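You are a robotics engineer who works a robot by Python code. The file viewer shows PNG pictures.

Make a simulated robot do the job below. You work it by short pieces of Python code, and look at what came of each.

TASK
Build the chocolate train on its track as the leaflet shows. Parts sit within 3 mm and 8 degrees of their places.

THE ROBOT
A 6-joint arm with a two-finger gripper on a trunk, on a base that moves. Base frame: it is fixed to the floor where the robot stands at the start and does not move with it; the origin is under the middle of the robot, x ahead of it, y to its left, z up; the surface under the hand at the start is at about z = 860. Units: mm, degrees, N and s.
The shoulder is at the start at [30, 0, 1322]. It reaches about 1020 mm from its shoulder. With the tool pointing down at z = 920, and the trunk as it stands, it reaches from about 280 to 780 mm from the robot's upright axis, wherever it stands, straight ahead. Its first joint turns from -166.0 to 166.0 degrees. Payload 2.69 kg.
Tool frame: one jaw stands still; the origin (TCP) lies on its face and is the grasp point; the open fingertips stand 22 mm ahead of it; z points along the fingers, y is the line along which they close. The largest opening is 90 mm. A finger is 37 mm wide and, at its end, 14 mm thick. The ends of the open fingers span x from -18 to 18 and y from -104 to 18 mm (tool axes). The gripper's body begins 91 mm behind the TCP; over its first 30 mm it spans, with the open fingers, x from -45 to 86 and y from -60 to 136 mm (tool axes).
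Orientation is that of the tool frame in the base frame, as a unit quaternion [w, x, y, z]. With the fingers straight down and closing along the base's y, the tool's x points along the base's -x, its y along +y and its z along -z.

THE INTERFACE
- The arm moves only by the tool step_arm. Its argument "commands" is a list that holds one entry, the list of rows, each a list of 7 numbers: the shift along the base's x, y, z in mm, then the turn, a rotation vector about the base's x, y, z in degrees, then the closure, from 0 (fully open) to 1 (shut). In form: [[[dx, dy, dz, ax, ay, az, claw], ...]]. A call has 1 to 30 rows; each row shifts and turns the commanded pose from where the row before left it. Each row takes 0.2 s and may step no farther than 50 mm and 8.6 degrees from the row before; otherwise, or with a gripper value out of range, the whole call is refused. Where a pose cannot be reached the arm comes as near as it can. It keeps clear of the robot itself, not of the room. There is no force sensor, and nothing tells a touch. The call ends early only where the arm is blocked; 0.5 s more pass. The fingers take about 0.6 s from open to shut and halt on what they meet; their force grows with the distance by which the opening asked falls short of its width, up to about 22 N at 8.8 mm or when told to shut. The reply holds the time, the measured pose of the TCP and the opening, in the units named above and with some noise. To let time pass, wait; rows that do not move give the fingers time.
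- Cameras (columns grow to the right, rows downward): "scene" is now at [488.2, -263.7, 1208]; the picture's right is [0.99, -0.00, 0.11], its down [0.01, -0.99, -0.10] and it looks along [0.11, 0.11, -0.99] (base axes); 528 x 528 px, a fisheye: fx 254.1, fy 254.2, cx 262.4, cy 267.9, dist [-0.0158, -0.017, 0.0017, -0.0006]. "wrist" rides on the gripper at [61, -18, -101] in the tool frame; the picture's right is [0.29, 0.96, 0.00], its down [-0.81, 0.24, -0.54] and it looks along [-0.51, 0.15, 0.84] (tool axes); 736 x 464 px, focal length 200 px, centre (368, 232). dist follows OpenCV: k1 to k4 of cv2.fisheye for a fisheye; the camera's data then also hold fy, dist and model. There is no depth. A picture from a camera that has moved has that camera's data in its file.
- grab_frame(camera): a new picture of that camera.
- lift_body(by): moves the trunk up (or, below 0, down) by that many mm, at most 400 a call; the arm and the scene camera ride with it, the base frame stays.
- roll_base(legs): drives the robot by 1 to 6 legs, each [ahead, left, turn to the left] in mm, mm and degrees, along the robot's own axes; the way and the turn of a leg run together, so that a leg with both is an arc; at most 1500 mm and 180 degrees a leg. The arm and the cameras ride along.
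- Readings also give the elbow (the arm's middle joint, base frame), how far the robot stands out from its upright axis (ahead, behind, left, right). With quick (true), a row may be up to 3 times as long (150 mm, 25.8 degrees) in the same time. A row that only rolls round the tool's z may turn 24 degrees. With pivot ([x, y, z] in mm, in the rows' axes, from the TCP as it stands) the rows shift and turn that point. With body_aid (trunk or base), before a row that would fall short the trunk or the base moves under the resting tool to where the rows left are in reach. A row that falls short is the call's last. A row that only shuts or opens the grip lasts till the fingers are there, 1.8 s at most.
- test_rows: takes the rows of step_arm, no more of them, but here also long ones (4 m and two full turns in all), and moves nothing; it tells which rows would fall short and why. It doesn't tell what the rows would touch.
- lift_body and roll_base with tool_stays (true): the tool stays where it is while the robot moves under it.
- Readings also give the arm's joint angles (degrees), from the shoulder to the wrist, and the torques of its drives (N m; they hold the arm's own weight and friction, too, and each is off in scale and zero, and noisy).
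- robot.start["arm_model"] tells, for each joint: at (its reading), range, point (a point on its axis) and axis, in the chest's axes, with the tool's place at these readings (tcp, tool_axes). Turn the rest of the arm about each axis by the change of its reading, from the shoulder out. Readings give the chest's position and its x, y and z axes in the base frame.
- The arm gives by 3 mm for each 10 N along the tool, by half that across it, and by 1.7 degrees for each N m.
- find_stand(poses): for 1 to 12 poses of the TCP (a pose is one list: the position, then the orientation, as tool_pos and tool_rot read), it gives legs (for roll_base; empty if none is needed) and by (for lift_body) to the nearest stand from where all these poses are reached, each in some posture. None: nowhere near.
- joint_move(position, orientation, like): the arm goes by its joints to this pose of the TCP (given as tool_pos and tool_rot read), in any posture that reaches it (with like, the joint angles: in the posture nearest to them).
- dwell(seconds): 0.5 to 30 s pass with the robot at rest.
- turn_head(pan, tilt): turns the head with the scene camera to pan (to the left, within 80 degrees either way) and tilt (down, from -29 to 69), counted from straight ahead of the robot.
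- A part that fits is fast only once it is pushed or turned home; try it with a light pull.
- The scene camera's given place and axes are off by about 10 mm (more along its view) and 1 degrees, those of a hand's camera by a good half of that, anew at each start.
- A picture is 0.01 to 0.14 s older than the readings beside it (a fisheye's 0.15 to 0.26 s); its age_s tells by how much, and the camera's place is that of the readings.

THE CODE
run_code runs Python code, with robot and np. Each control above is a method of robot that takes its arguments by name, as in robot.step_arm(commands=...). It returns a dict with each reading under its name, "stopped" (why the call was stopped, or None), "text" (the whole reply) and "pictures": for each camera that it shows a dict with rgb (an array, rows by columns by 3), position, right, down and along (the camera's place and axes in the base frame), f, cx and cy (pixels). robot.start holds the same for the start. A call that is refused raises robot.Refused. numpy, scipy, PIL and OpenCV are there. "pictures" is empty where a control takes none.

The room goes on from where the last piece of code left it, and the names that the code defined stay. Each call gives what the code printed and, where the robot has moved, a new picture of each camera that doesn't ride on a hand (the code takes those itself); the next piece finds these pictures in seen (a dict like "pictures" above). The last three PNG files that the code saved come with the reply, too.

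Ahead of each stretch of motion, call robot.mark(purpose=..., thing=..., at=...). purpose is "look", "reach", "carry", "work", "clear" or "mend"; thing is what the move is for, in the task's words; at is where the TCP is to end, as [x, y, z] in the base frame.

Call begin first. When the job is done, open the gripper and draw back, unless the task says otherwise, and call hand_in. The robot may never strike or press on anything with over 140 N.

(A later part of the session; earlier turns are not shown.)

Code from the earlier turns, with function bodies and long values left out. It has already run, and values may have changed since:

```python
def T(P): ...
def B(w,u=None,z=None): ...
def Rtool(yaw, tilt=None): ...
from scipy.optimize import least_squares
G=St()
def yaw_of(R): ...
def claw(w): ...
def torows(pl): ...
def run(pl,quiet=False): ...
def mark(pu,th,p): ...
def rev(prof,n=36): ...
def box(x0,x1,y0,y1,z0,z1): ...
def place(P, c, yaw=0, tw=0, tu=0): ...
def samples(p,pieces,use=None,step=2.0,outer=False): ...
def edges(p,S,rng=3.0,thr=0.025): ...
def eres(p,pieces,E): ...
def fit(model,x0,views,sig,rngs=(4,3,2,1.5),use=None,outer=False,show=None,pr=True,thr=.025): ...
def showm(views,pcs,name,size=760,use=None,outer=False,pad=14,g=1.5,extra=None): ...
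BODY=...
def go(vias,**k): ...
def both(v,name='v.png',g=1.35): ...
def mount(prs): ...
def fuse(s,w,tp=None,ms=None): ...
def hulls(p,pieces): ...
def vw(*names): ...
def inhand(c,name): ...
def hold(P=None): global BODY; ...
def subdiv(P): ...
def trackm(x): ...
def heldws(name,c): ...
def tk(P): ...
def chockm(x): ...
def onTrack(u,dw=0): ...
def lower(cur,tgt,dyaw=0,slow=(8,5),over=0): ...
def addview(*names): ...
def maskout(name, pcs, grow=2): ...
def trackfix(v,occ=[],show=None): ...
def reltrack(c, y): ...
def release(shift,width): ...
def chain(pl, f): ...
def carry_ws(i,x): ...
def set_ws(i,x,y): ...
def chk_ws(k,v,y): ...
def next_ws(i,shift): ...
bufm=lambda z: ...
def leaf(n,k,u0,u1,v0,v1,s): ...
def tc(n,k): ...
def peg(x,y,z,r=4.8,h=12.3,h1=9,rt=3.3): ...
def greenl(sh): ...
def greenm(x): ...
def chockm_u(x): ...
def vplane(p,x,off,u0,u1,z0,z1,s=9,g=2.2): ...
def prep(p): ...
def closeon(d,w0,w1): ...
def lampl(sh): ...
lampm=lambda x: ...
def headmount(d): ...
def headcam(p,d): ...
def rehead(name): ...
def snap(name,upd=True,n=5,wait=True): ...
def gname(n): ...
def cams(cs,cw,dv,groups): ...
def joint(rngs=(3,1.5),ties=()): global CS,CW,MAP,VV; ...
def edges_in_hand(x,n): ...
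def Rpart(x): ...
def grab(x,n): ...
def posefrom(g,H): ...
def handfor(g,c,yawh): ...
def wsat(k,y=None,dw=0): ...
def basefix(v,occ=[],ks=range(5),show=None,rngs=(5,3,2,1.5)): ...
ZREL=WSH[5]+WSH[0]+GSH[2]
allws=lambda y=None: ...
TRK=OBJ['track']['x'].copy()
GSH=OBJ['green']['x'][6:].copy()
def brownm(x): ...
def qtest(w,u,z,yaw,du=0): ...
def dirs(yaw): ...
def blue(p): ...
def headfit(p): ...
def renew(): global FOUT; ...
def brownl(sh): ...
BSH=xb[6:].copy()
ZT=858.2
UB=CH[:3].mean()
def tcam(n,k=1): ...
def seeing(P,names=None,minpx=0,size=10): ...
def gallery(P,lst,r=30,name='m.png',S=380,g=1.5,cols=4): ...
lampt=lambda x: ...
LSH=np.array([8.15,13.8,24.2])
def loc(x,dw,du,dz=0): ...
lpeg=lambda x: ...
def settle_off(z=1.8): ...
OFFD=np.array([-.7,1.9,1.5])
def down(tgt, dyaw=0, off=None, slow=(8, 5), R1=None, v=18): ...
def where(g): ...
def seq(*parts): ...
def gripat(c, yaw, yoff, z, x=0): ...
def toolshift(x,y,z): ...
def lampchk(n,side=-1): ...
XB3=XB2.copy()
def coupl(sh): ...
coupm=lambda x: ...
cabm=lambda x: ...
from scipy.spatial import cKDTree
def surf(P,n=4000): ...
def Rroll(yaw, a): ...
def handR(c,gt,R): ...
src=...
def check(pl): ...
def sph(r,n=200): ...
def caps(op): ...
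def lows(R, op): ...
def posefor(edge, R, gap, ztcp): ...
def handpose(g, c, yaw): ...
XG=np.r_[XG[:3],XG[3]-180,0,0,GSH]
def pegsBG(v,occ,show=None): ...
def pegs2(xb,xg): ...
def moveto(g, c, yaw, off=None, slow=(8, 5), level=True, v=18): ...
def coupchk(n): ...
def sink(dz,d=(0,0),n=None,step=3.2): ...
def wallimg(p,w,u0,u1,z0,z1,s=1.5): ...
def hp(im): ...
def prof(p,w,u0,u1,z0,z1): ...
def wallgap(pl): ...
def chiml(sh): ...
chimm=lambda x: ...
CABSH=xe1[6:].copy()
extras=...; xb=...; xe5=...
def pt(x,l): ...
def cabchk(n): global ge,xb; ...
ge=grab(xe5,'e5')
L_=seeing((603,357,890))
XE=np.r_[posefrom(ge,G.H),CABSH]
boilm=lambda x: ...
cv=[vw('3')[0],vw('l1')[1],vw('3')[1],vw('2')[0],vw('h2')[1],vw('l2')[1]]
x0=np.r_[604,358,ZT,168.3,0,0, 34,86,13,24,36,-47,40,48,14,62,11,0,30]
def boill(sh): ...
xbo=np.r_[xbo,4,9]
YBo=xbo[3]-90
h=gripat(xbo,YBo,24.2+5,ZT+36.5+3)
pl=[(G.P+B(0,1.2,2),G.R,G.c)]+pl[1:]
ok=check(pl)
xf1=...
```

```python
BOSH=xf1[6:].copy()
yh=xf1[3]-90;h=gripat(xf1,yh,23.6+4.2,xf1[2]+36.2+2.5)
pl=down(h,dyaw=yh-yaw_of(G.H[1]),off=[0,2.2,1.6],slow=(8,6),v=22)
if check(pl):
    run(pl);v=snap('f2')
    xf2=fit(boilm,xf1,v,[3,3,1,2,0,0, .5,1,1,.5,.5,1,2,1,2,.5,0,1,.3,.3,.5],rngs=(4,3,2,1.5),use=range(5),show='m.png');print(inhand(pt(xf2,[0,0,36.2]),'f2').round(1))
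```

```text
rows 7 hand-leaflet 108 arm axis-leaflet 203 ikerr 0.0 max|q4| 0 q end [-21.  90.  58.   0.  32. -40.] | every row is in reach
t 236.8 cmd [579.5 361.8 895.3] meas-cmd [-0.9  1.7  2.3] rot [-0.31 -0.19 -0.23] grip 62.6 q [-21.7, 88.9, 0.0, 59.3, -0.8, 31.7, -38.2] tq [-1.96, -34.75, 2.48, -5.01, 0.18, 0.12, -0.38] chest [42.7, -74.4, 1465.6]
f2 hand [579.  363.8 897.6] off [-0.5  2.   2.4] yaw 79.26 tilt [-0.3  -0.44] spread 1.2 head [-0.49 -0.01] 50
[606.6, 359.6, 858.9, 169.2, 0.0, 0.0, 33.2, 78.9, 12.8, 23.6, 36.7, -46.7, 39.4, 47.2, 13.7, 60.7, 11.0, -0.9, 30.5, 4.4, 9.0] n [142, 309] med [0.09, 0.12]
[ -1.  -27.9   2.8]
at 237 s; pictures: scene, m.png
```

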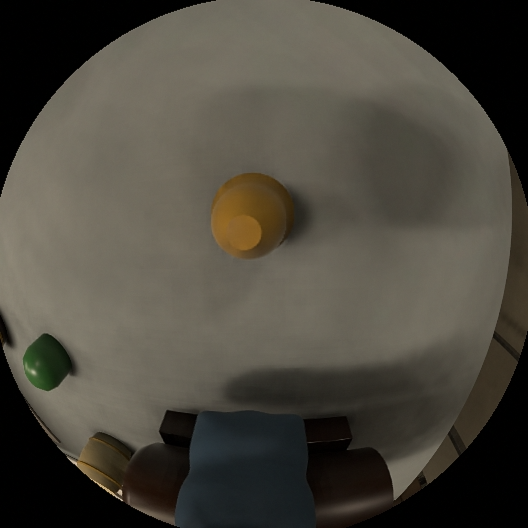

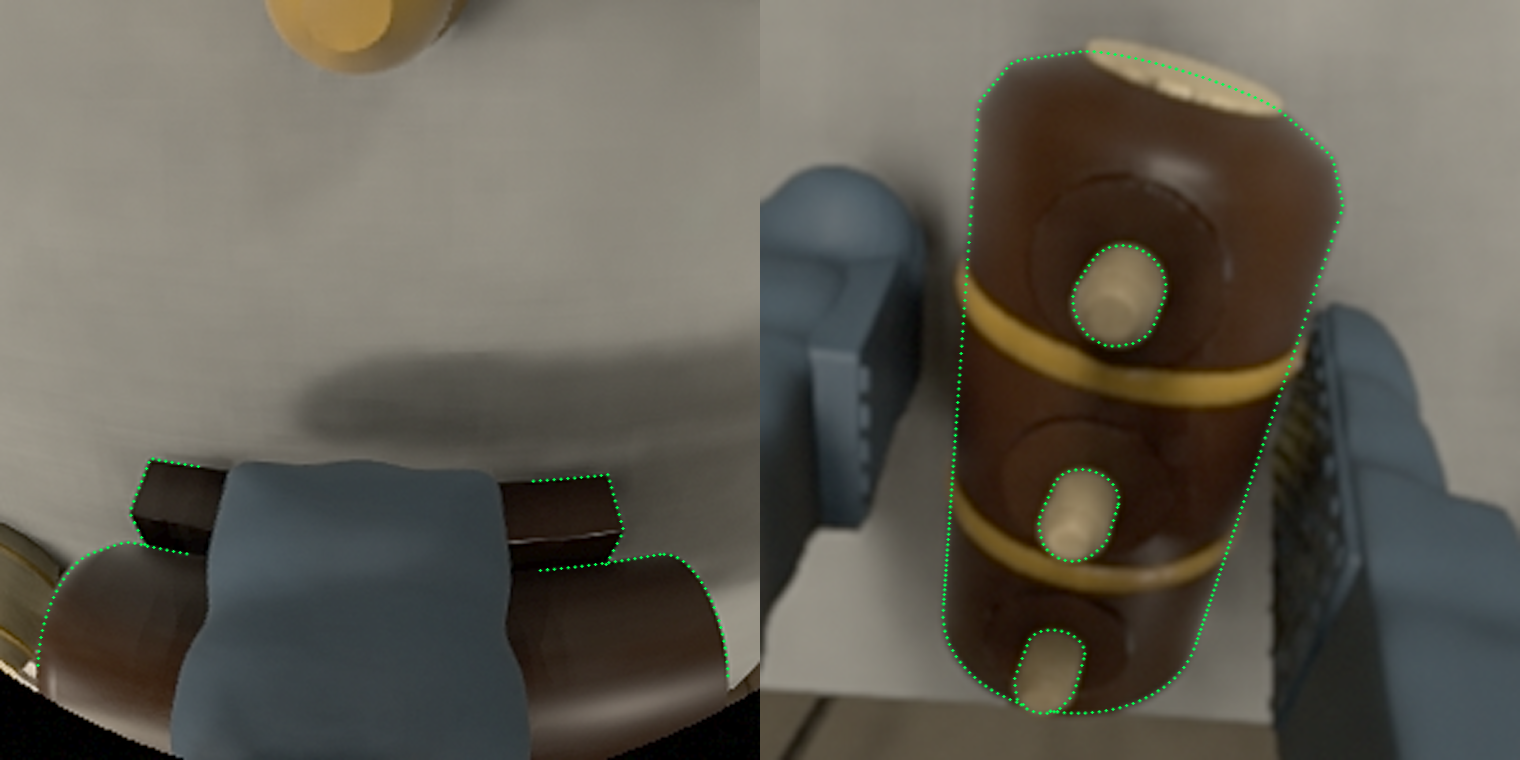

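```python
closeon(toolshift(-.8,-3.9,0),56,39)
mark('carry','boiler',(378,98,971))
run([(G.P+B(0,0,4),G.R,G.c),(G.P+B(0,0,14),G.R,G.c),(G.P+B(0,0,28),G.R,G.c)])
v=snap('f3')
def multifit(model,npose,poses,viewsets,sh,psig,ssig,rngs=(3,2,1.5),use=None):
    # one shape, one pose per set of views
    n=len(poses);x=np.r_[np.concatenate(poses),sh];x0=x.copy();sig=np.r_[np.tile(psig,n),ssig];fr=sig>0
    for rg in rngs:
        E=[]
        for k,vs in enumerate(viewsets):
            pcs=model(np.r_[x[k*npose:(k+1)*npose],x[n*npose:]]);E.append([edges(prep(p),samples(p,pcs,use),rg) for p in vs])
        def f(y):
            z=x.copy();z[fr]=y;out=[]
            for k,vs in enumerate(viewsets):
                pcs=model(np.r_[z[k*npose:(k+1)*npose],z[n*npose:]]);out+=[eres(p,pcs,e)/.4 for p,e in zip(vs,E[k])]
            return np.concatenate(out+[(y-x0[fr])/sig[fr]])
        x[fr]=least_squares(f,x[fr],loss='cauchy',f_scale=1.2).x
    ps=[x[k*npose:(k+1)*npose] for k in range(n)];print([np.round(p,1).tolist() for p in ps],np.round(x[n*npose:],2).tolist());return ps,x[n*npose:]
g0=grab(xf2,'f2');g0=(g0[0]+[.8,4,0],g0[1])
xf3=fit(boilm,np.r_[posefrom(g0,G.H),xf2[6:]],v,[3,3,3,2,3,4]+[0]*15,rngs=(4,3,2,1.5),use=range(5))
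ps,BOSH=multifit(boilm,6,[xf1[:6],xf2[:6],xf3[:6]],[vw('f1'),vw('f2'),v],(xf1[6:]+xf2[6:])/2,[2,2,1,1,.5,.5],[1,1,1,.5,.7,1,2,1,2,1,0,1,.3,.3,.5],use=range(5))
xf3=fit(boilm,np.r_[ps[2],BOSH],v,[3,3,3,2,3,4]+[0]*15,rngs=(2,1.5),use=range(5),show='m.png');print(inhand(pt(xf3,[0,0,BOSH[4]]),'f3').round(1))
```

```text
t 238.5 cmd [583.5 361.9 895.3] meas-cmd [-1.5  0.9  1.6] rot [-0.16 -0.01 -0.23] grip 46.2 q [-21.4, 89.2, 0.0, 58.5, -0.5, 32.1, -38.8] tq [-2.42, -35.05, 2.56, -6.0, 0.23, 0.12, -0.46] chest [42.7, -74.5, 1465.6]
t 239.5 cmd [583.5 361.9 923.3] meas-cmd [-1.1  1.7  1.8] rot [-0.32 -0.02 -0.23] grip 46.2 q [-21.5, 85.1, 0.0, 62.6, -0.6, 32.2, -38.6] tq [-2.02, -34.49, 2.42, -5.98, 0.17, 0.22, -0.45] chest [42.5, -74.4, 1465.6]
f3 hand [582.9 363.9 925.5] off [-0.6  2.   2.2] yaw 79.20 tilt [-0.31 -0.34] spread 0.6 head [-0.46 -0.02] 47
[605.8, 359.9, 887.3, 169.4, 0.1, -0.2, 33.2, 78.9, 12.8, 23.6, 36.7, -46.7, 39.4, 47.2, 13.7, 60.7, 11.0, -0.9, 30.5, 4.4, 9.0] n [170, 275] med [0.12, 0.13]
[[606.4, 359.1, 858.1, 169.2, 0.1, 0.3], [606.9, 359.5, 858.5, 169.1, -0.2, -0.4], [605.9, 359.8, 886.9, 169.3, -0.0, -0.4]] [32.43, 79.43, 12.89, 23.67, 37.04, -46.71, 39.42, 47.11, 14.23, 63.31, 11.0, 0.97, 29.69, 4.21, 8.95]
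[605.9, 359.8, 886.9, 169.3, -0.0, -0.4, 32.4, 79.4, 12.9, 23.7, 37.0, -46.7, 39.4, 47.1, 14.2, 63.3, 11.0, 1.0, 29.7, 4.2, 9.0] n [170, 273] med [0.11, 0.14]
[ -0.3 -23.1   1.7]
at 240 s; pictures: scene, m.png
```

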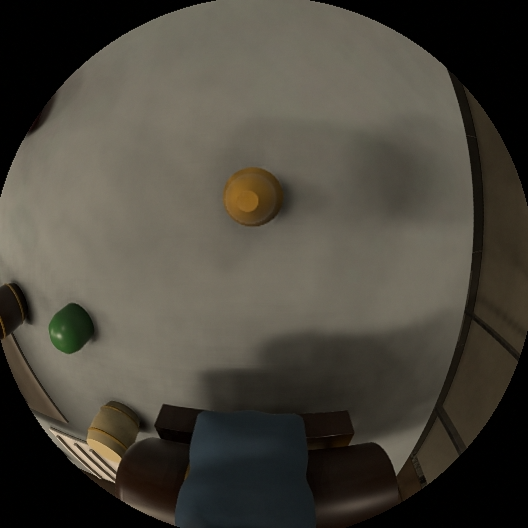

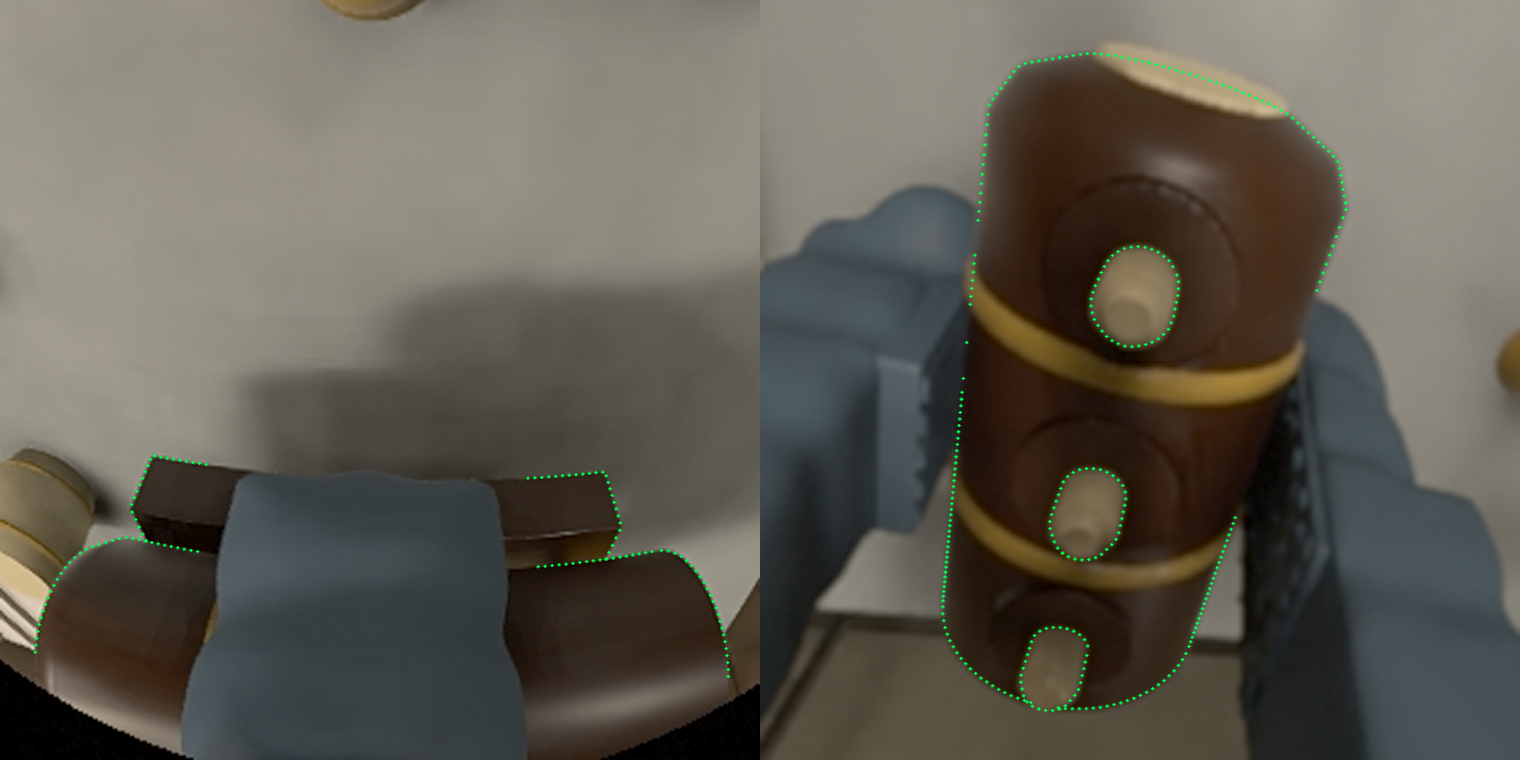

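```python
gf=grab(xf3,'f3');P,R=G.H
hold((np.vstack([surf(Q,300) for Q in boilm(xf3)[:2]])-P)@R)
pc=np.array([354.5,98.3,932.4]);h,Rh=handpose(gf,pc+[0,4,22],-.1);print(h,yaw_of(Rh))
yh=yaw_of(Rh);h=T(B(*(pc+[0,4,22]))-Rtool(yh)@gf[0])
G.off=B(*OFFD)
pl=go([(575,362,1000),(440,345,1030),(h[0]+2,250,1030),(h[0],h[1]+14,1028),h],yaw=yh,yspan=(.06,.74),rad=50,v=45,acc=15)
ok=check(pl);print([(T(p).round().tolist(),round(yaw_of(R))) for p,R,c in pl])
obst=np.vstack([surf(Q,1500) for Q in cabm(XE)+extras(XB3)]);kt=cKDTree(obst)
print([round(kt.query(BODY@R.T+p)[0].min()) for p,R,c in pl])
```

```text
[377.61074211 102.53736906 993.14313768] -90.24829231926888
rows 39 hand-leaflet 53 arm axis-leaflet 211 ikerr 0.5 max|q4| 15 q end [ -8.  65. 130.  -1. -15. 118.] | every row is in reach
[([583.0, 362.0, 932.0], 80), ([581.0, 361.0, 950.0], 80), ([579.0, 361.0, 960.0], 79), ([576.0, 360.0, 969.0], 78), ([572.0, 360.0, 978.0], 76), ([567.0, 359.0, 987.0], 73), ([560.0, 358.0, 994.0], 69), ([552.0, 357.0, 1000.0], 64), ([543.0, 356.0, 1004.0], 59), ([534.0, 355.0, 1008.0], 54), ([524.0, 354.0, 1010.0], 47), ([514.0, 352.0, 1012.0], 41), ([504.0, 351.0, 1014.0], 34), ([495.0, 350.0, 1016.0], 26), ([485.0, 349.0, 1019.0], 19), ([476.0, 347.0, 1021.0], 11), ([466.0, 344.0, 1022.0], 3), ([457.0, 340.0, 1024.0], -5), ([448.0, 335.0, 1025.0], -13), ([440.0, 330.0, 1027.0], -21), ([432.0, 323.0, 1027.0], -29), ([425.0, 316.0, 1028.0], -36), ([419.0, 308.0, 1028.0], -44), ([413.0, 300.0, 1028.0], -51), ([408.0, 292.0, 1028.0], -58), ([403.0, 283.0, 1028.0], -64), ([398.0, 274.0, 1028.0], -69), ([394.0, 265.0, 1028.0], -75), ([390.0, 256.0, 1028.0], -79), ([387.0, 247.0, 1028.0], -83), ([384.0, 237.0, 1028.0], -86), ([382.0, 227.0, 1028.0], -88), ([381.0, 217.0, 1028.0], -90), ([380.0, 207.0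, 1028.0], -90), ([379.0, 189.0, 1028.0], -90), ([379.0, 156.0, 1027.0], -90), ([378.0, 121.0, 1017.0], -90), ([378.0, 105.0, 1000.0], -90), ([378.0, 101.0, 992.0], -90)]
[185, 189, 192, 197, 203, 205, 207, 209, 209, 200, 191, 181, 172, 162, 154, 148, 142, 133, 127, 122, 113, 104, 98, 87, 77, 69, 63, 57, 53, 48, 43, 38, 34, 32, 32, 32, 22, 9, 6]
at 240 s; pictures: scene
```

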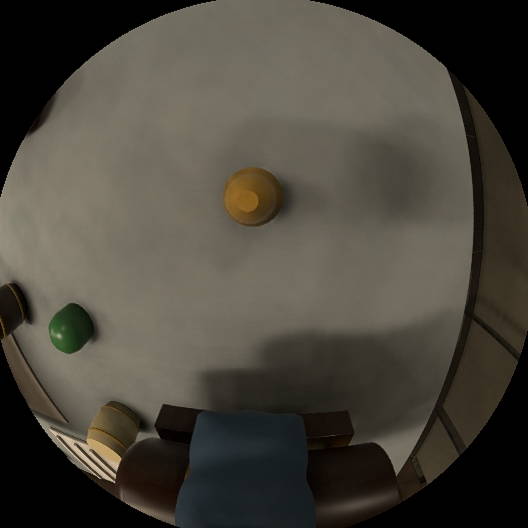

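```python
def ease(x,rr):
    x=np.clip(x,0,1);vm=1/(1-rr)
    return vm*x*x/(2*rr) if x<rr else 1-vm*(1-x)**2/(2*rr) if x>1-rr else vm*(x-rr/2)
src2=src.replace("rspan=None)","rspan=None,rr=.15)").replace("8.2/1.5*","8.2*(1-rr)*").replace("k=sm(f,yspan);","k=ease((f-yspan[0])/(yspan[1]-yspan[0]),rr);")
exec(src2)
pl=go([(575,362,1000),(440,345,1030),(h[0]+2,250,1030),(h[0],h[1]+14,1028),h],yaw=yh,yspan=(.03,.78),rad=50,v=45,acc=15,rr=.13)
ok=check(pl);print(min(round(kt.query(BODY@R.T+p)[0].min()) for p,R,c in pl),np.abs(np.array(torows(pl))[:,5]).max())
XE0=XE.copy()
def cabon(x): return cabm(np.r_[loc(x,0,-50.6,.1),x[3]-.2,0,0,CABSH])
def boilchk(n):
    global gf,xb
    v=snap(n)
    x=fit(lambda y:boilm(y)+cabon(xb),np.r_[posefrom(gf,G.H),BOSH],v,[2,2,2,2,2,3]+[0]*15,rngs=(3,2,1.5),use=range(5));print('in hand',inhand(x,n).round(1));gf=grab(x,n)
    xb=fit(lambda y:brownm(y)+extras(y)+cabon(y)+boilm(x)+[P for k in range(3) for P in wsat(k)],xb,v,[3,3,3,1,.5,.4]+[0]*12,use=[0,4,5,8,9,11])
    showm(v,brownm(xb)+extras(xb)+cabon(xb)+boilm(x),'m.png');e=x[:3]-pt(xb,[0,25.88,0]);print('err',e.round(2),'yaw %.2f'%(x[3]-xb[3]));return e
if ok:
    run(pl);xb=XB3.copy();e=boilchk('f4');both(vw('f4'))
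```

```text
rows 30 hand-leaflet 53 arm axis-leaflet 211 ikerr 0.1 max|q4| 14 q end [ -8.  65. 130.  -1. -15. 118.] | every row is in reach
6 8.031976243908346
t 247.2 cmd [378.3 100.8 991.6] meas-cmd [-0.5  0.2  3.1] rot [-0.08  0.48  0.12] grip 46.2 q [-9.1, 64.4, 0.0, 130.3, -0.6, -14.5, 118.6] tq [-1.73, -24.21, 2.39, 2.9, 0.27, 0.27, -0.47] chest [41.2, -76.9, 1466.5]
f4 hand [378.2 101.9 994.5] off [-0.1  1.   2.9] yaw -90.30 tilt [0.16 0.45] spread 1.6 head [ 0.07 -0.64] 41
[355.4, 101.3, 956.5, -0.2, -0.4, -0.0, 32.4, 79.4, 12.9, 23.7, 37.0, -46.7, 39.4, 47.1, 14.2, 63.3, 11.0, 1.0, 29.7, 4.2, 9.0] n [133, 266] med [0.16, 0.27]
in hand [ -0.8 -22.5  38.2]
[354.0, 72.9, 932.1, 0.8, -0.3, -2.0, 205.4, 56.7, 17.7, -92.2, -63.4, -37.7, 0.9, 50.9, 92.7, 18.7, 3.9, 9.0] n [234, 264] med [0.36, 0.22]
err [ 1.73  2.54 24.48] yaw -0.98
at 248 s; pictures: scene, m.png, v.png
```

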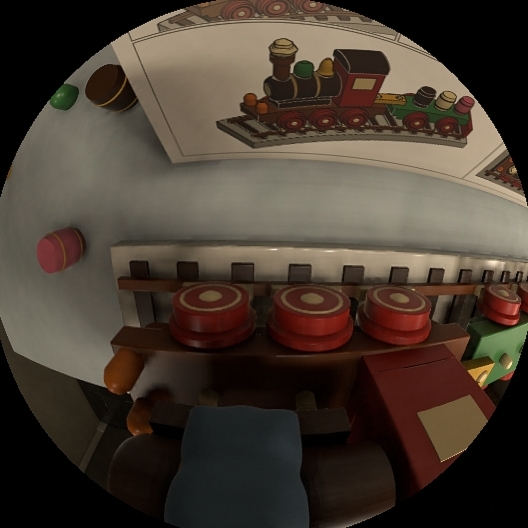

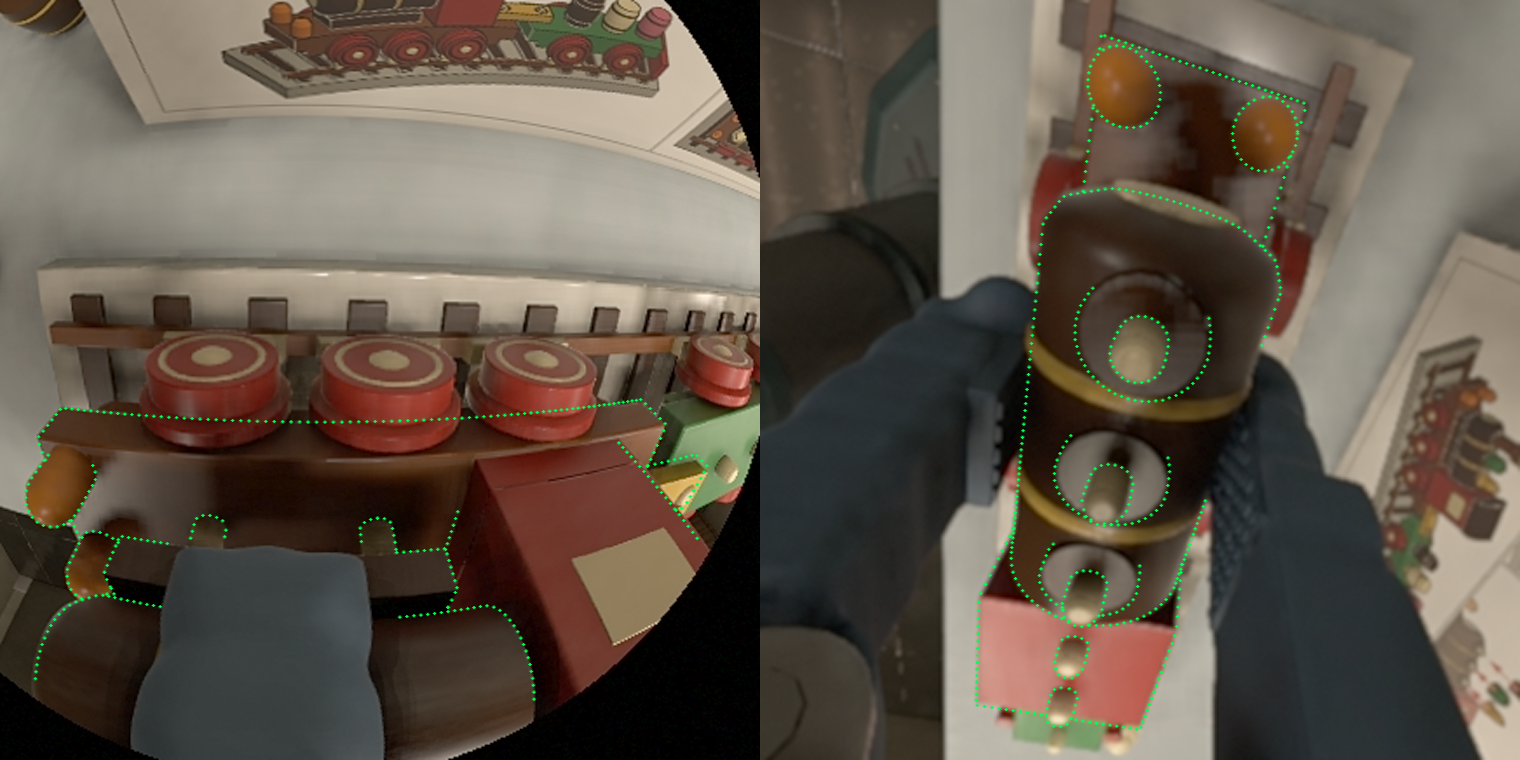

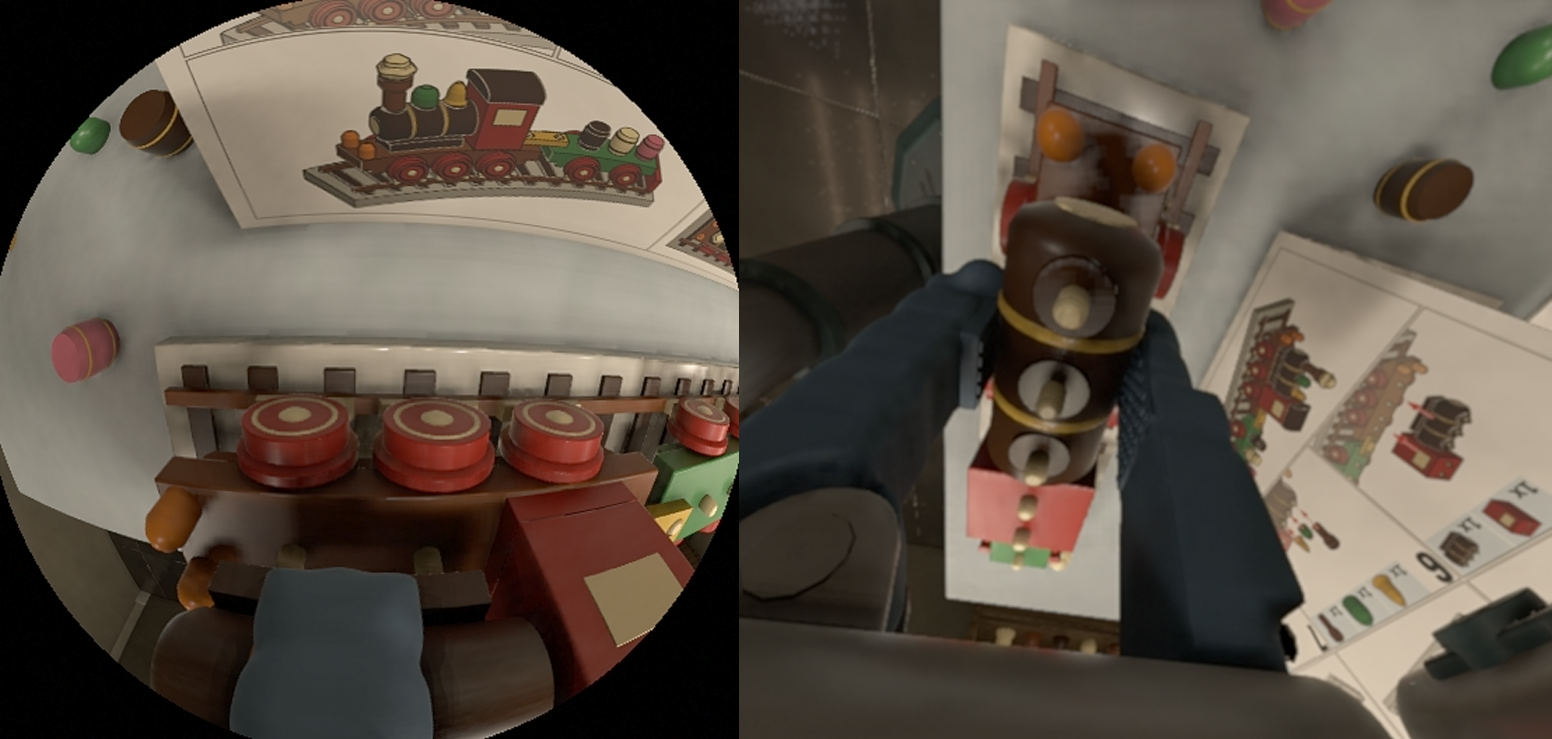

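```python
v=vw('f4');xf=np.r_[posefrom(gf,G.H),BOSH]
wh=[P for k in range(3) for P in wsat(k)]
def chas(v,occ,x0=None,pr=True): 
    return fit(lambda y:brownm(y)+extras(y)+occ+wh,np.r_[XB3[:4],0,0,BSH] if x0 is None else x0,v,[3,3,3,1,.15,.15]+[0]*12,use=[0,4,5,8,9],pr=pr)
xe=fit(lambda y:cabm(y)+boilm(xf),np.r_[loc(XB3,0,-50.6),0,0,0,CABSH],v,[3,3,2,2,1,1]+[0]*6,use=range(3))
xb=chas(v,cabm(xe)+boilm(xf));print(xf[:3]-pt(xb,[0,25.88,0]),xf[3]-xb[3])
for p in v: x_=fit(lambda y:brownm(y)+extras(y)+cabm(xe)+boilm(xf)+wh,xb,[p],[3,3,0,1,0,0]+[0]*12,use=[0,4,5,8,9])
y=basefix(v,occ=brownm(xb)+cabm(xe)+boilm(xf)+greenm(XG));print(reltrack(xb,y)-[0,UB,ZREL],xb[3]-y[3],reltrack(xf,y))
showm(v,brownm(xb)+extras(xb)+cabm(xe)+boilm(xf),'m.png',use=[0,4,5,8,9,11,12,13],size=900)
```

```text
[352.7, 19.6, 931.0, 0.7, -0.3, 1.4, 52.9, 52.7, 78.1, 25.9, 4.0, 8.1] n [87, 139] med [0.23, 0.24]
[353.8, 72.9, 932.5, 0.5, -0.2, -1.3, 205.4, 56.7, 17.7, -92.2, -63.4, -37.7, 0.9, 50.9, 92.7, 18.7, 3.9, 9.0] n [201, 167] med [0.25, 0.25]
[ 1.86253528  2.57330934 24.05333751] -0.7262503571948686
[353.9, 72.9, 932.5, 0.4, -0.2, -1.3, 205.4, 56.7, 17.7, -92.2, -63.4, -37.7, 0.9, 50.9, 92.7, 18.7, 3.9, 9.0] n [205] med [0.25]
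[353.0, 72.7, 932.5, 0.2, -0.2, -1.3, 205.4, 56.7, 17.7, -92.2, -63.4, -37.7, 0.9, 50.9, 92.7, 18.7, 3.9, 9.0] n [166] med [0.16]
track seen at [ 0.29  0.4   0.63 -0.07]
[-0.58198882  1.05210781 -0.11604552] 0.9591939659420319 [  0.82787226 100.94862786  67.10968954]
at 248 s; pictures: m.png
```

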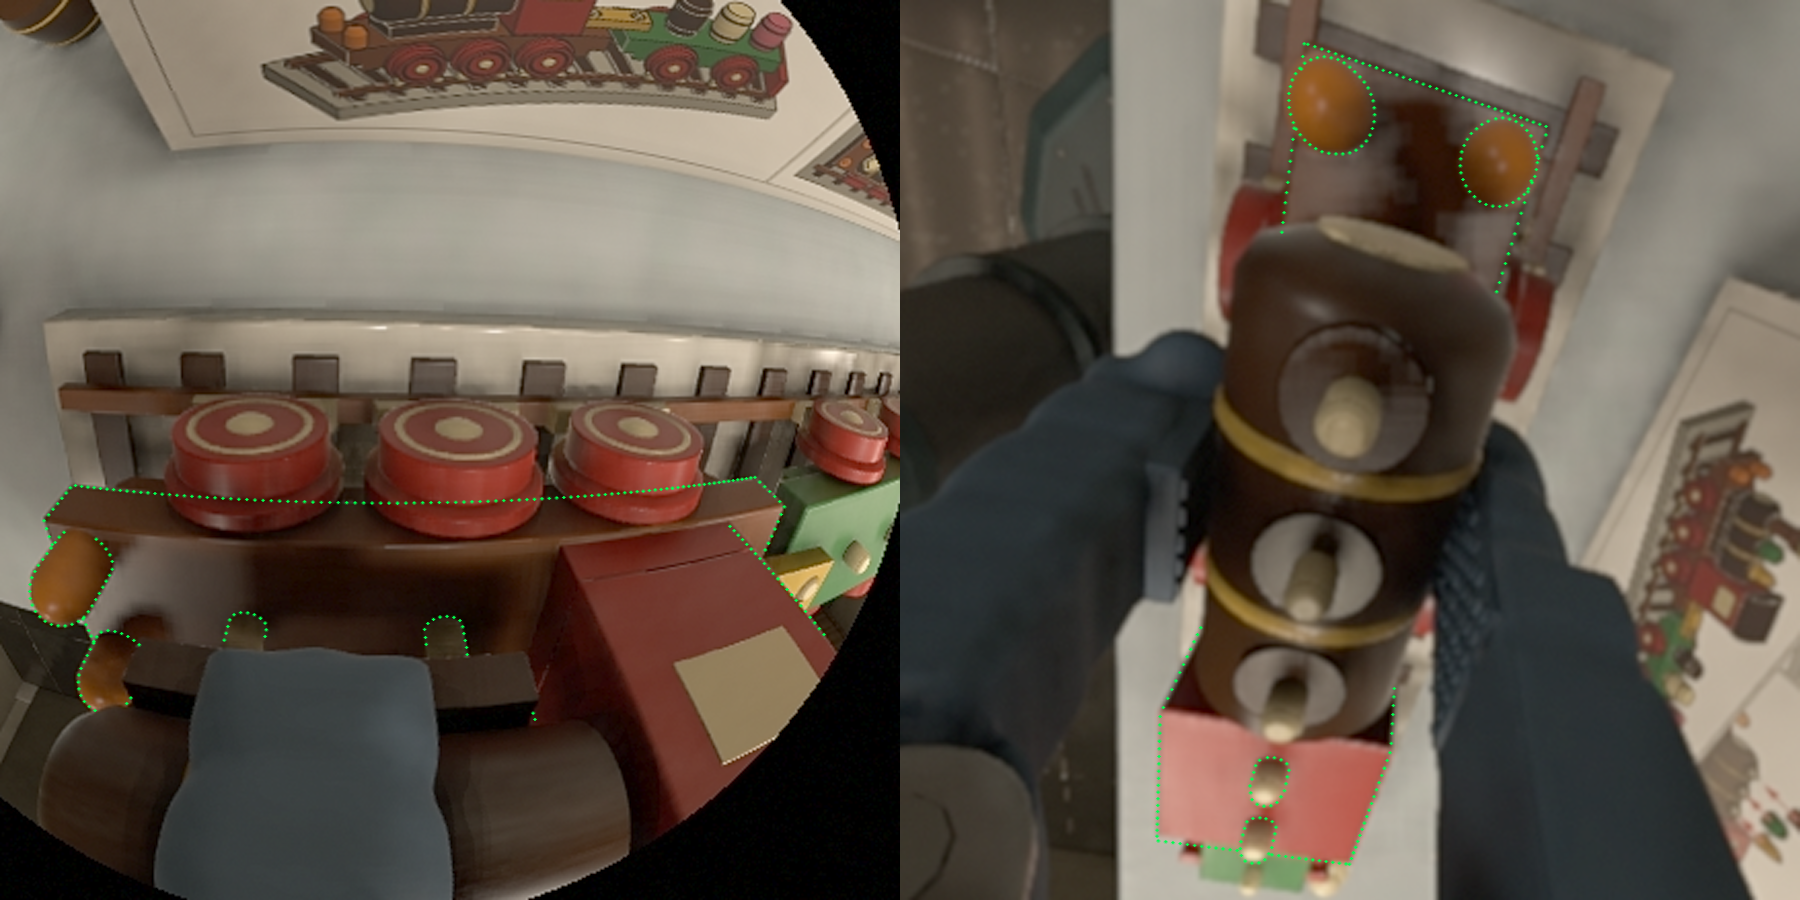

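```python
def chas(v,occ,x0=None,pr=True,use=[0,4,5]): 
    return fit(lambda y:brownm(y)+extras(y)+occ+wh,np.r_[XB3[:4],0,0,BSH] if x0 is None else x0,v,[3,3,3,1,0,0]+[0]*12,use=use,pr=pr)
for n,occ,use in [('l10',[],range(6)),('c8',[],range(6)),('c11',[],range(6)),('e5',cabm(xe5),range(6)),('e9',cabm(XE),range(6)),('f4',cabm(XE)+boilm(xf),[0,4,5])]:
    vv=vw(n);x_=chas(vv,occ,pr=False,use=use);y=basefix(vv,occ=brownm(x_)+occ+greenm(XG))
    print(n,(reltrack(x_,y)-[0,UB,ZREL]).round(2),'yaw',round(x_[3]-y[3],2),x_[:4].round(2))
vv=vw('e9');x_=chas(vv,cabm(XE),pr=False,use=range(6));y=basefix(vv,occ=brownm(x_)+cabm(XE))
for s in(1,-1):
    xl_=fit(lampm,np.r_[loc(x_,s*BSH[9],BSH[8]),LSH],vv,[2,2,0,0,0,0],pr=False);print('lamp',s,reltrack(xl_,y)-[s*BSH[9],UB+BSH[8],ZREL])
showm(vv[:1],trackm(np.r_[y,TRK[4:]])+[P for k in range(3) for P in wsat(k,y)]+brownm(x_)+cabm(XE),'m.png',size=1100)
```

```text
track seen at [ 0.78  0.56  0.65 -0.08]
l10 [-0.    1.54  0.34] yaw 0.47 [354.82  73.54 932.97   0.01]
track seen at [ 0.33  0.67 -0.05 -0.03]
c8 [0.   0.49 0.08] yaw 0.46 [354.45  72.6  932.01   0.04]
track seen at [ 0.05  0.26 -0.1   0.03]
c11 [0.39 0.7  0.13] yaw 0.04 [354.68  72.39 932.02  -0.32]
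track seen at [-1.17 -0.04  0.49  0.2 ]
e5 [-0.33  1.43  0.9 ] yaw 0.62 [353.04  72.83 933.38   0.43]
track seen at [-0.4  -0.09  0.18  0.21]
e9 [-0.22  1.25  0.88] yaw 0.71 [353.94  72.6  933.05   0.54]
track seen at [ 0.29  0.39  0.63 -0.07]
f4 [-0.13  0.94  0.44] yaw 0.78 [354.22  72.77 933.05   0.32]
track seen at [-0.41 -0.09  0.21  0.21]
lamp 1 [-1.57629596  0.72399235  0.85435606]
lamp -1 [-1.80979154  0.60983216  0.85435606]
at 248 s; pictures: m.png
```

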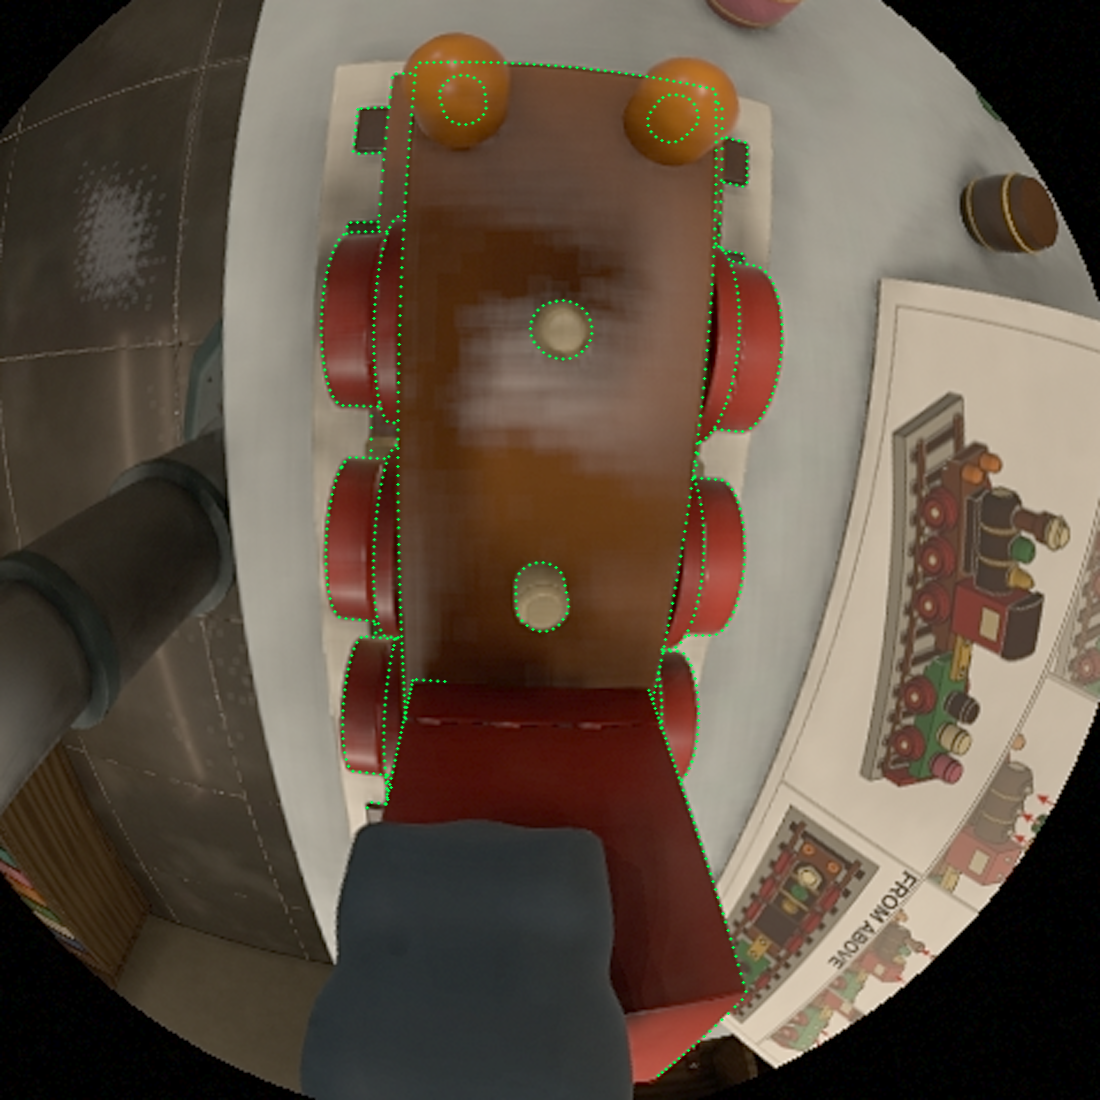

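```python
def boilchk(n):
    global gf,xb
    v=snap(n)
    x=fit(lambda y:boilm(y)+cabm(XE),np.r_[posefrom(gf,G.H),BOSH],v,[2,2,2,2,2,3]+[0]*15,rngs=(3,2,1.5),use=range(5));print('in hand',inhand(x,n).round(1));gf=grab(x,n)
    xb=chas(v,cabm(XE)+boilm(x));y=basefix(v,occ=brownm(xb)+cabm(XE)+boilm(x)+greenm(XG))
    showm(v,brownm(xb)+extras(xb)+boilm(x),'m.png');e=x[:3]-pt(xb,[0,25.88,0]);print('err',e.round(2),'yaw %.2f'%(x[3]-xb[3]),'vs track',(reltrack(x,y)-[0,UB+25.88,ZREL]).round(2),'chassis',(reltrack(xb,y)-[0,UB,ZREL]).round(2),round(xb[3]-y[3],2));return e
pl=moveto(gf,[354.2,98.5,932.8+14.6],.15,off=[-.6,1.7,2.0],level=False)
if check(pl): run(pl);e=boilchk('f5')
```

```text
rows 3 hand-leaflet 50 arm axis-leaflet 261 ikerr 0.0 max|q4| 1 q end [ -8.  67. 129.  -1. -16. 117.] | every row is in reach
t 248.7 cmd [377.6  97.5 983.5] meas-cmd [-1.1  1.5  1.9] rot [-0.08  0.48 -0.25] grip 46.2 q [-8.7, 65.9, 0.0, 129.8, -0.6, -15.4, 118.2] tq [-1.13, -24.63, 2.35, 3.23, 0.18, 0.28, -0.46] chest [41.2, -76.9, 1466.5]
f5 hand [377.4  99.1 986.2] off [-0.3  1.6  2.8] yaw -90.30 tilt [0.17 0.46] spread 1.1 head [ 0.07 -0.65] 41
[354.7, 98.6, 948.4, -0.2, -0.5, -0.1, 32.4, 79.4, 12.9, 23.7, 37.0, -46.7, 39.4, 47.1, 14.2, 63.3, 11.0, 1.0, 29.7, 4.2, 9.0] n [131, 270] med [0.12, 0.28]
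in hand [ -0.8 -22.4  38. ]
[354.7, 73.0, 933.4, 0.3, 0.0, 0.0, 205.4, 56.7, 17.7, -92.2, -63.4, -37.7, 0.9, 50.9, 92.7, 18.7, 3.9, 9.0] n [99, 80] med [0.11, 0.17]
track seen at [ 0.55  0.79  0.9  -0.06]
err [ 0.09 -0.28 15.03] yaw -0.53 vs track [-0.14  0.45 15.57] chassis [0.13 0.73 0.53] 0.79
at 249 s; pictures: scene, m.png
```

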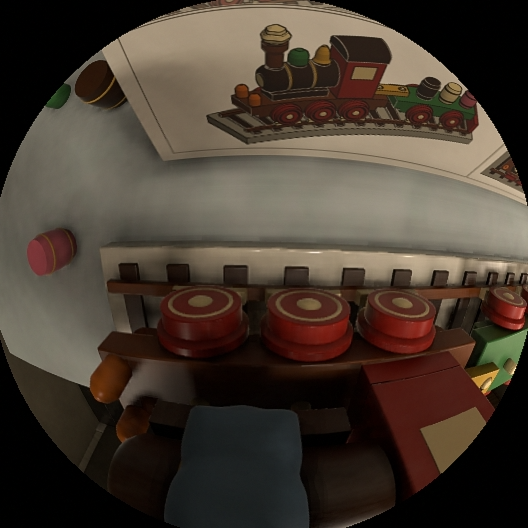

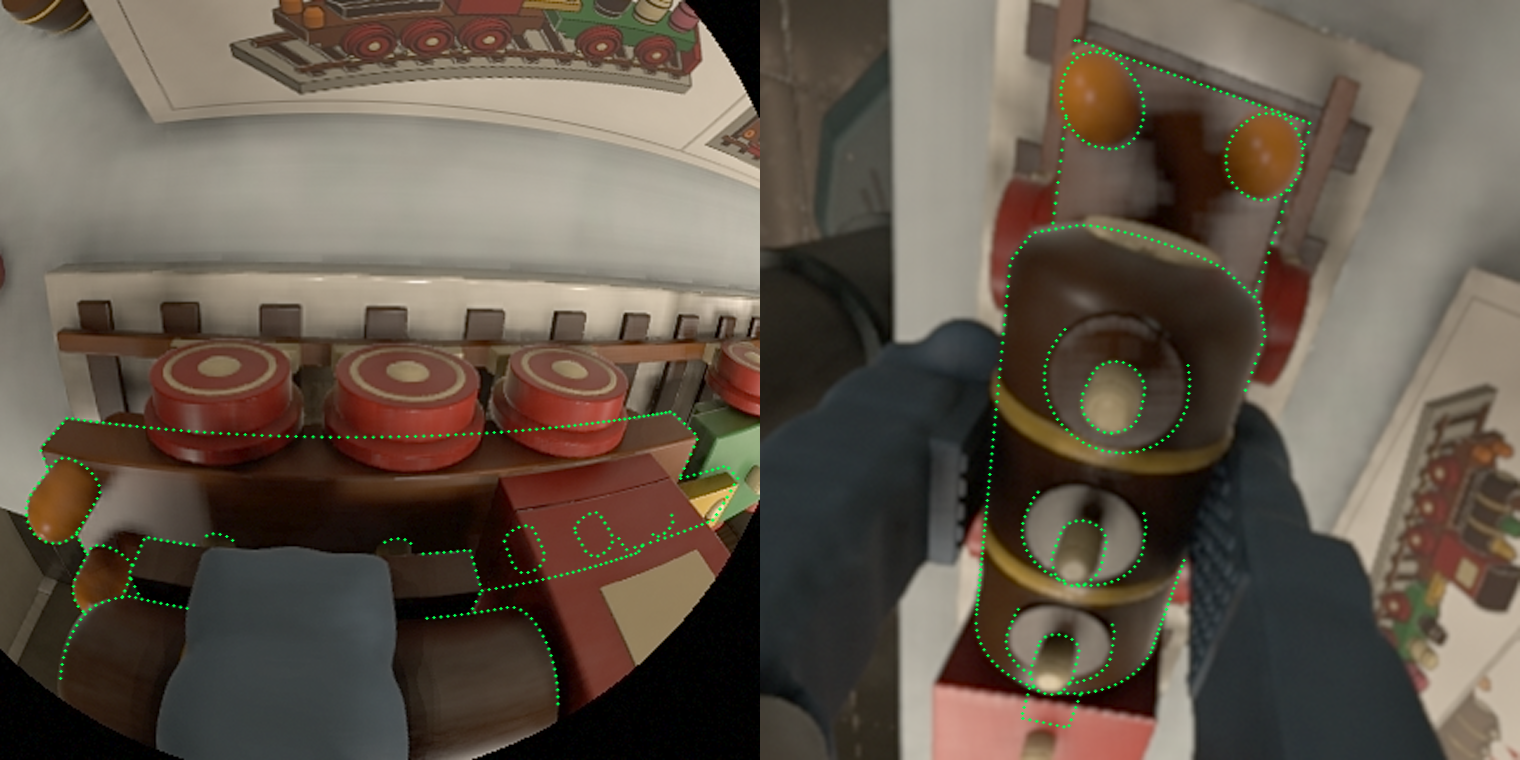

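```python
sink(8,(.3,0));e=boilchk('f6')
if e[2]<8.8 and np.hypot(*e[:2])<1.5:
    sink(e[2]+.4,-e[:2]*.5);e=boilchk('f7')
```

```text
t 250.3 cmd [377.9  97.5 975.5] meas-cmd [-0.3  1.2  0.1] rot [ 0.11  0.35 -0.34] grip 46.2 q [-8.6, 67.3, 0.0, 128.9, -0.7, -16.0, 118.3] tq [-1.91, -24.4, 2.27, 3.78, 0.31, 0.2, -0.47] chest [41.3, -76.8, 1466.5]
f6 hand [377.1  98.8 977.1] off [-0.8  1.3  1.6] yaw -90.36 tilt [0.16 0.39] spread 0.7 head [ 0.07 -0.64] 42
[354.4, 98.3, 939.2, -0.1, -0.5, -0.0, 32.4, 79.4, 12.9, 23.7, 37.0, -46.7, 39.4, 47.1, 14.2, 63.3, 11.0, 1.0, 29.7, 4.2, 9.0] n [123, 265] med [0.13, 0.23]
in hand [ -0.7 -22.4  38. ]
[355.0, 73.3, 933.3, 0.4, 0.0, 0.0, 205.4, 56.7, 17.7, -92.2, -63.4, -37.7, 0.9, 50.9, 92.7, 18.7, 3.9, 9.0] n [105, 83] med [0.24, 0.2]
track seen at [ 0.65  0.41  0.41 -0.11]
err [-0.4  -0.9   5.92] yaw -0.49 vs track [-0.42  0.56  6.82] chassis [0.37 1.47 0.9 ] 0.88
t 251.5 cmd [378.1  97.9 969.1] meas-cmd [-0.7  1.6  0.8] rot [ 0.11  0.35 -0.25] grip 46.2 q [-8.7, 68.2, 0.0, 128.2, -0.7, -16.2, 118.4] tq [-1.49, -23.87, 2.4, 3.14, 0.23, 0.3, -0.46] chest [41.2, -77.0, 1466.5]
f7 hand [377.7  99.2 970.7] off [-0.4  1.3  1.5] yaw -90.29 tilt [0.23 0.48] spread 1.0 head [ 0.07 -0.64] 42
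[354.9, 98.7, 932.8, -0.2, -0.4, 0.0, 32.4, 79.4, 12.9, 23.7, 37.0, -46.7, 39.4, 47.1, 14.2, 63.3, 11.0, 1.0, 29.7, 4.2, 9.0] n [87, 271] med [0.12, 0.27]
in hand [ -0.7 -22.5  38. ]
[355.0, 73.4, 932.7, 0.4, 0.0, 0.0, 205.4, 56.7, 17.7, -92.2, -63.4, -37.7, 0.9, 50.9, 92.7, 18.7, 3.9, 9.0] n [102, 85] med [0.3, 0.21]
track seen at [ 0.57  0.44 -0.02 -0.06]
err [ 0.06 -0.51  0.16] yaw -0.62 vs track [0.07 0.97 0.87] chassis [0.4  1.49 0.71] 0.88
at 252 s; pictures: scene, m.png
```

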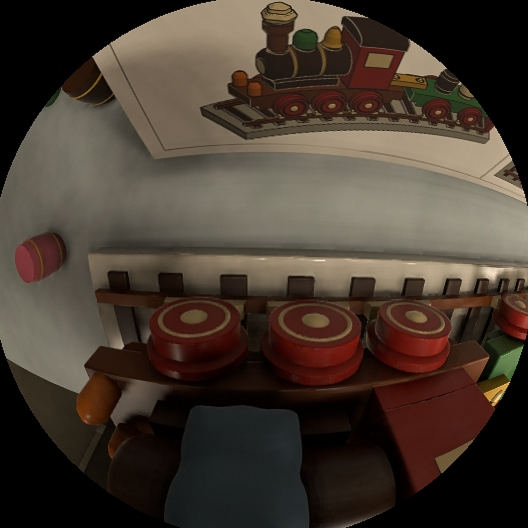

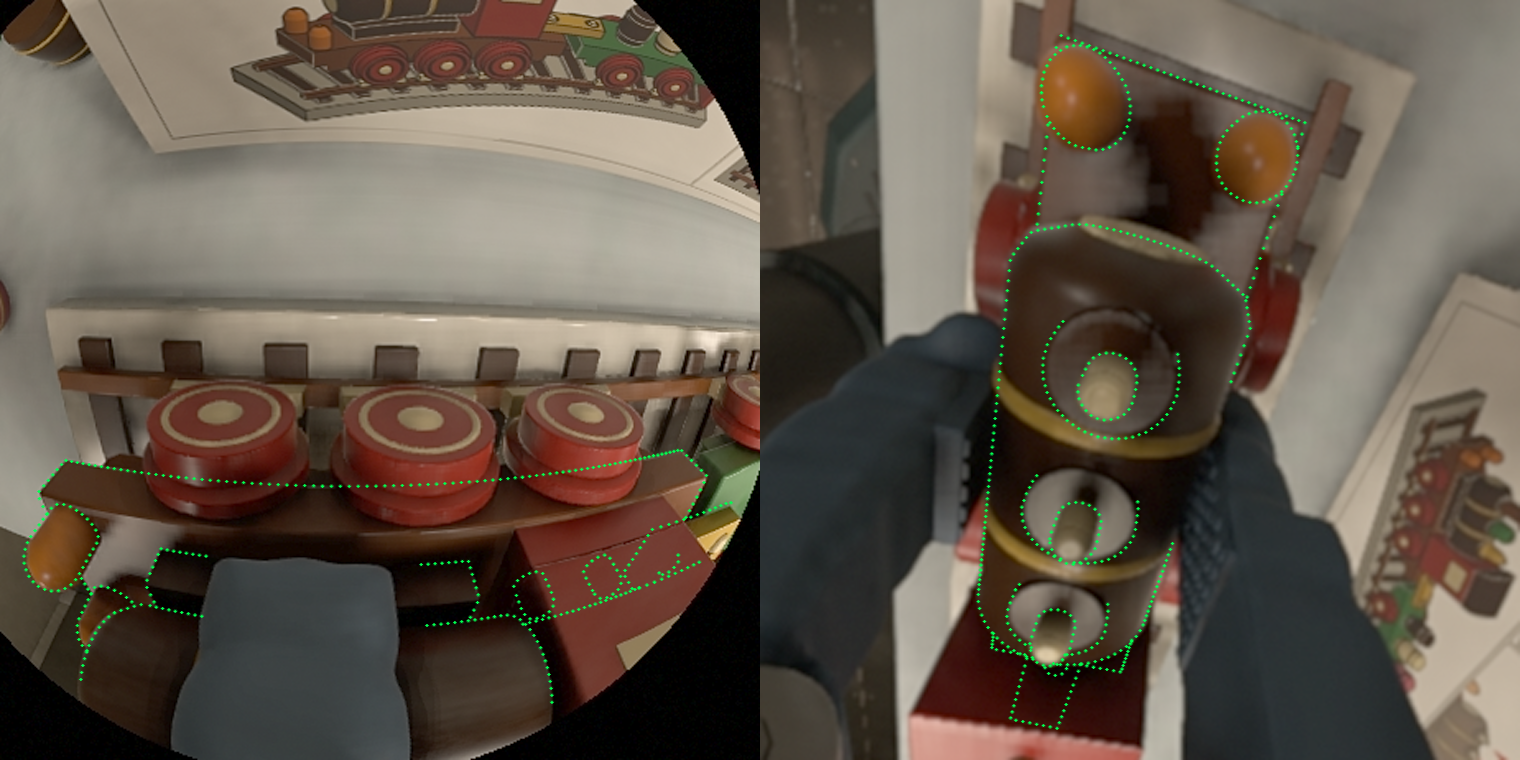

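```python
XF=np.r_[posefrom(gf,G.H),BOSH]
L_=seeing((506,375,875));print(L_[:30]);gallery((506,375,875),L_[:16],r=26,S=380,cols=4,g=1.5,name='m.png')
L_=seeing((552,266,872));print(L_[:30]);gallery((552,266,872),L_[:16],r=26,S=380,cols=4,g=1.7,name='m2.png')
```

```text
[(42, 'l3', 0), (43, 'l2', 0), (53, 'f2', 0), (80, 'f3', 0), (102, 'l1', 0), (130, 'f1', 0), (166, 'f2', 1), (174, 'l2', 1), (174, 'l3', 1), (190, 'f3', 1), (219, 'l1', 1), (221, 'g8', 1), (227, 'g5', 1), (228, 'g3', 1), (229, 'f1', 1), (229, 'g4', 1), (230, 'g2', 1), (231, 'g6', 1), (252, 'g1', 1), (268, 'l4', 0), (330, '3', 0), (370, 'b2', 1), (383, 'b1', 1), (412, 'd1', 1), (421, 'h1', 1), (421, 'h1m', 1), (452, 'd2', 1), (459, 'h2', 1), (476, 'e9', 1), (478, 'e8', 1)]
[(136, 'f2', 1), (137, 'f2', 0), (150, 'f3', 0), (163, 'f3', 1), (185, 'f1', 0), (191, 'l5', 0), (210, 'f1', 1), (210, 'l4', 0), (268, '4', 0), (271, 'l7', 1), (275, 'l6', 1), (278, '3', 0), (279, 'l5', 1), (298, 'f7', 1), (298, 'l4', 1), (301, 'l13', 1), (302, 'f6', 1), (304, 'l12', 1), (307, 'l11', 1), (309, 'f5', 1), (313, 'f4', 1), (319, 'l10', 1), (352, 'g2', 0), (360, 'g1', 0), (397, 'd2', 1), (406, 'h2', 1), (468, '0', 0), (479, 'd3', 1), (488, 'h3', 1), (489, '2', 0)]
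at 252 s; pictures: m.png, m2.png
```

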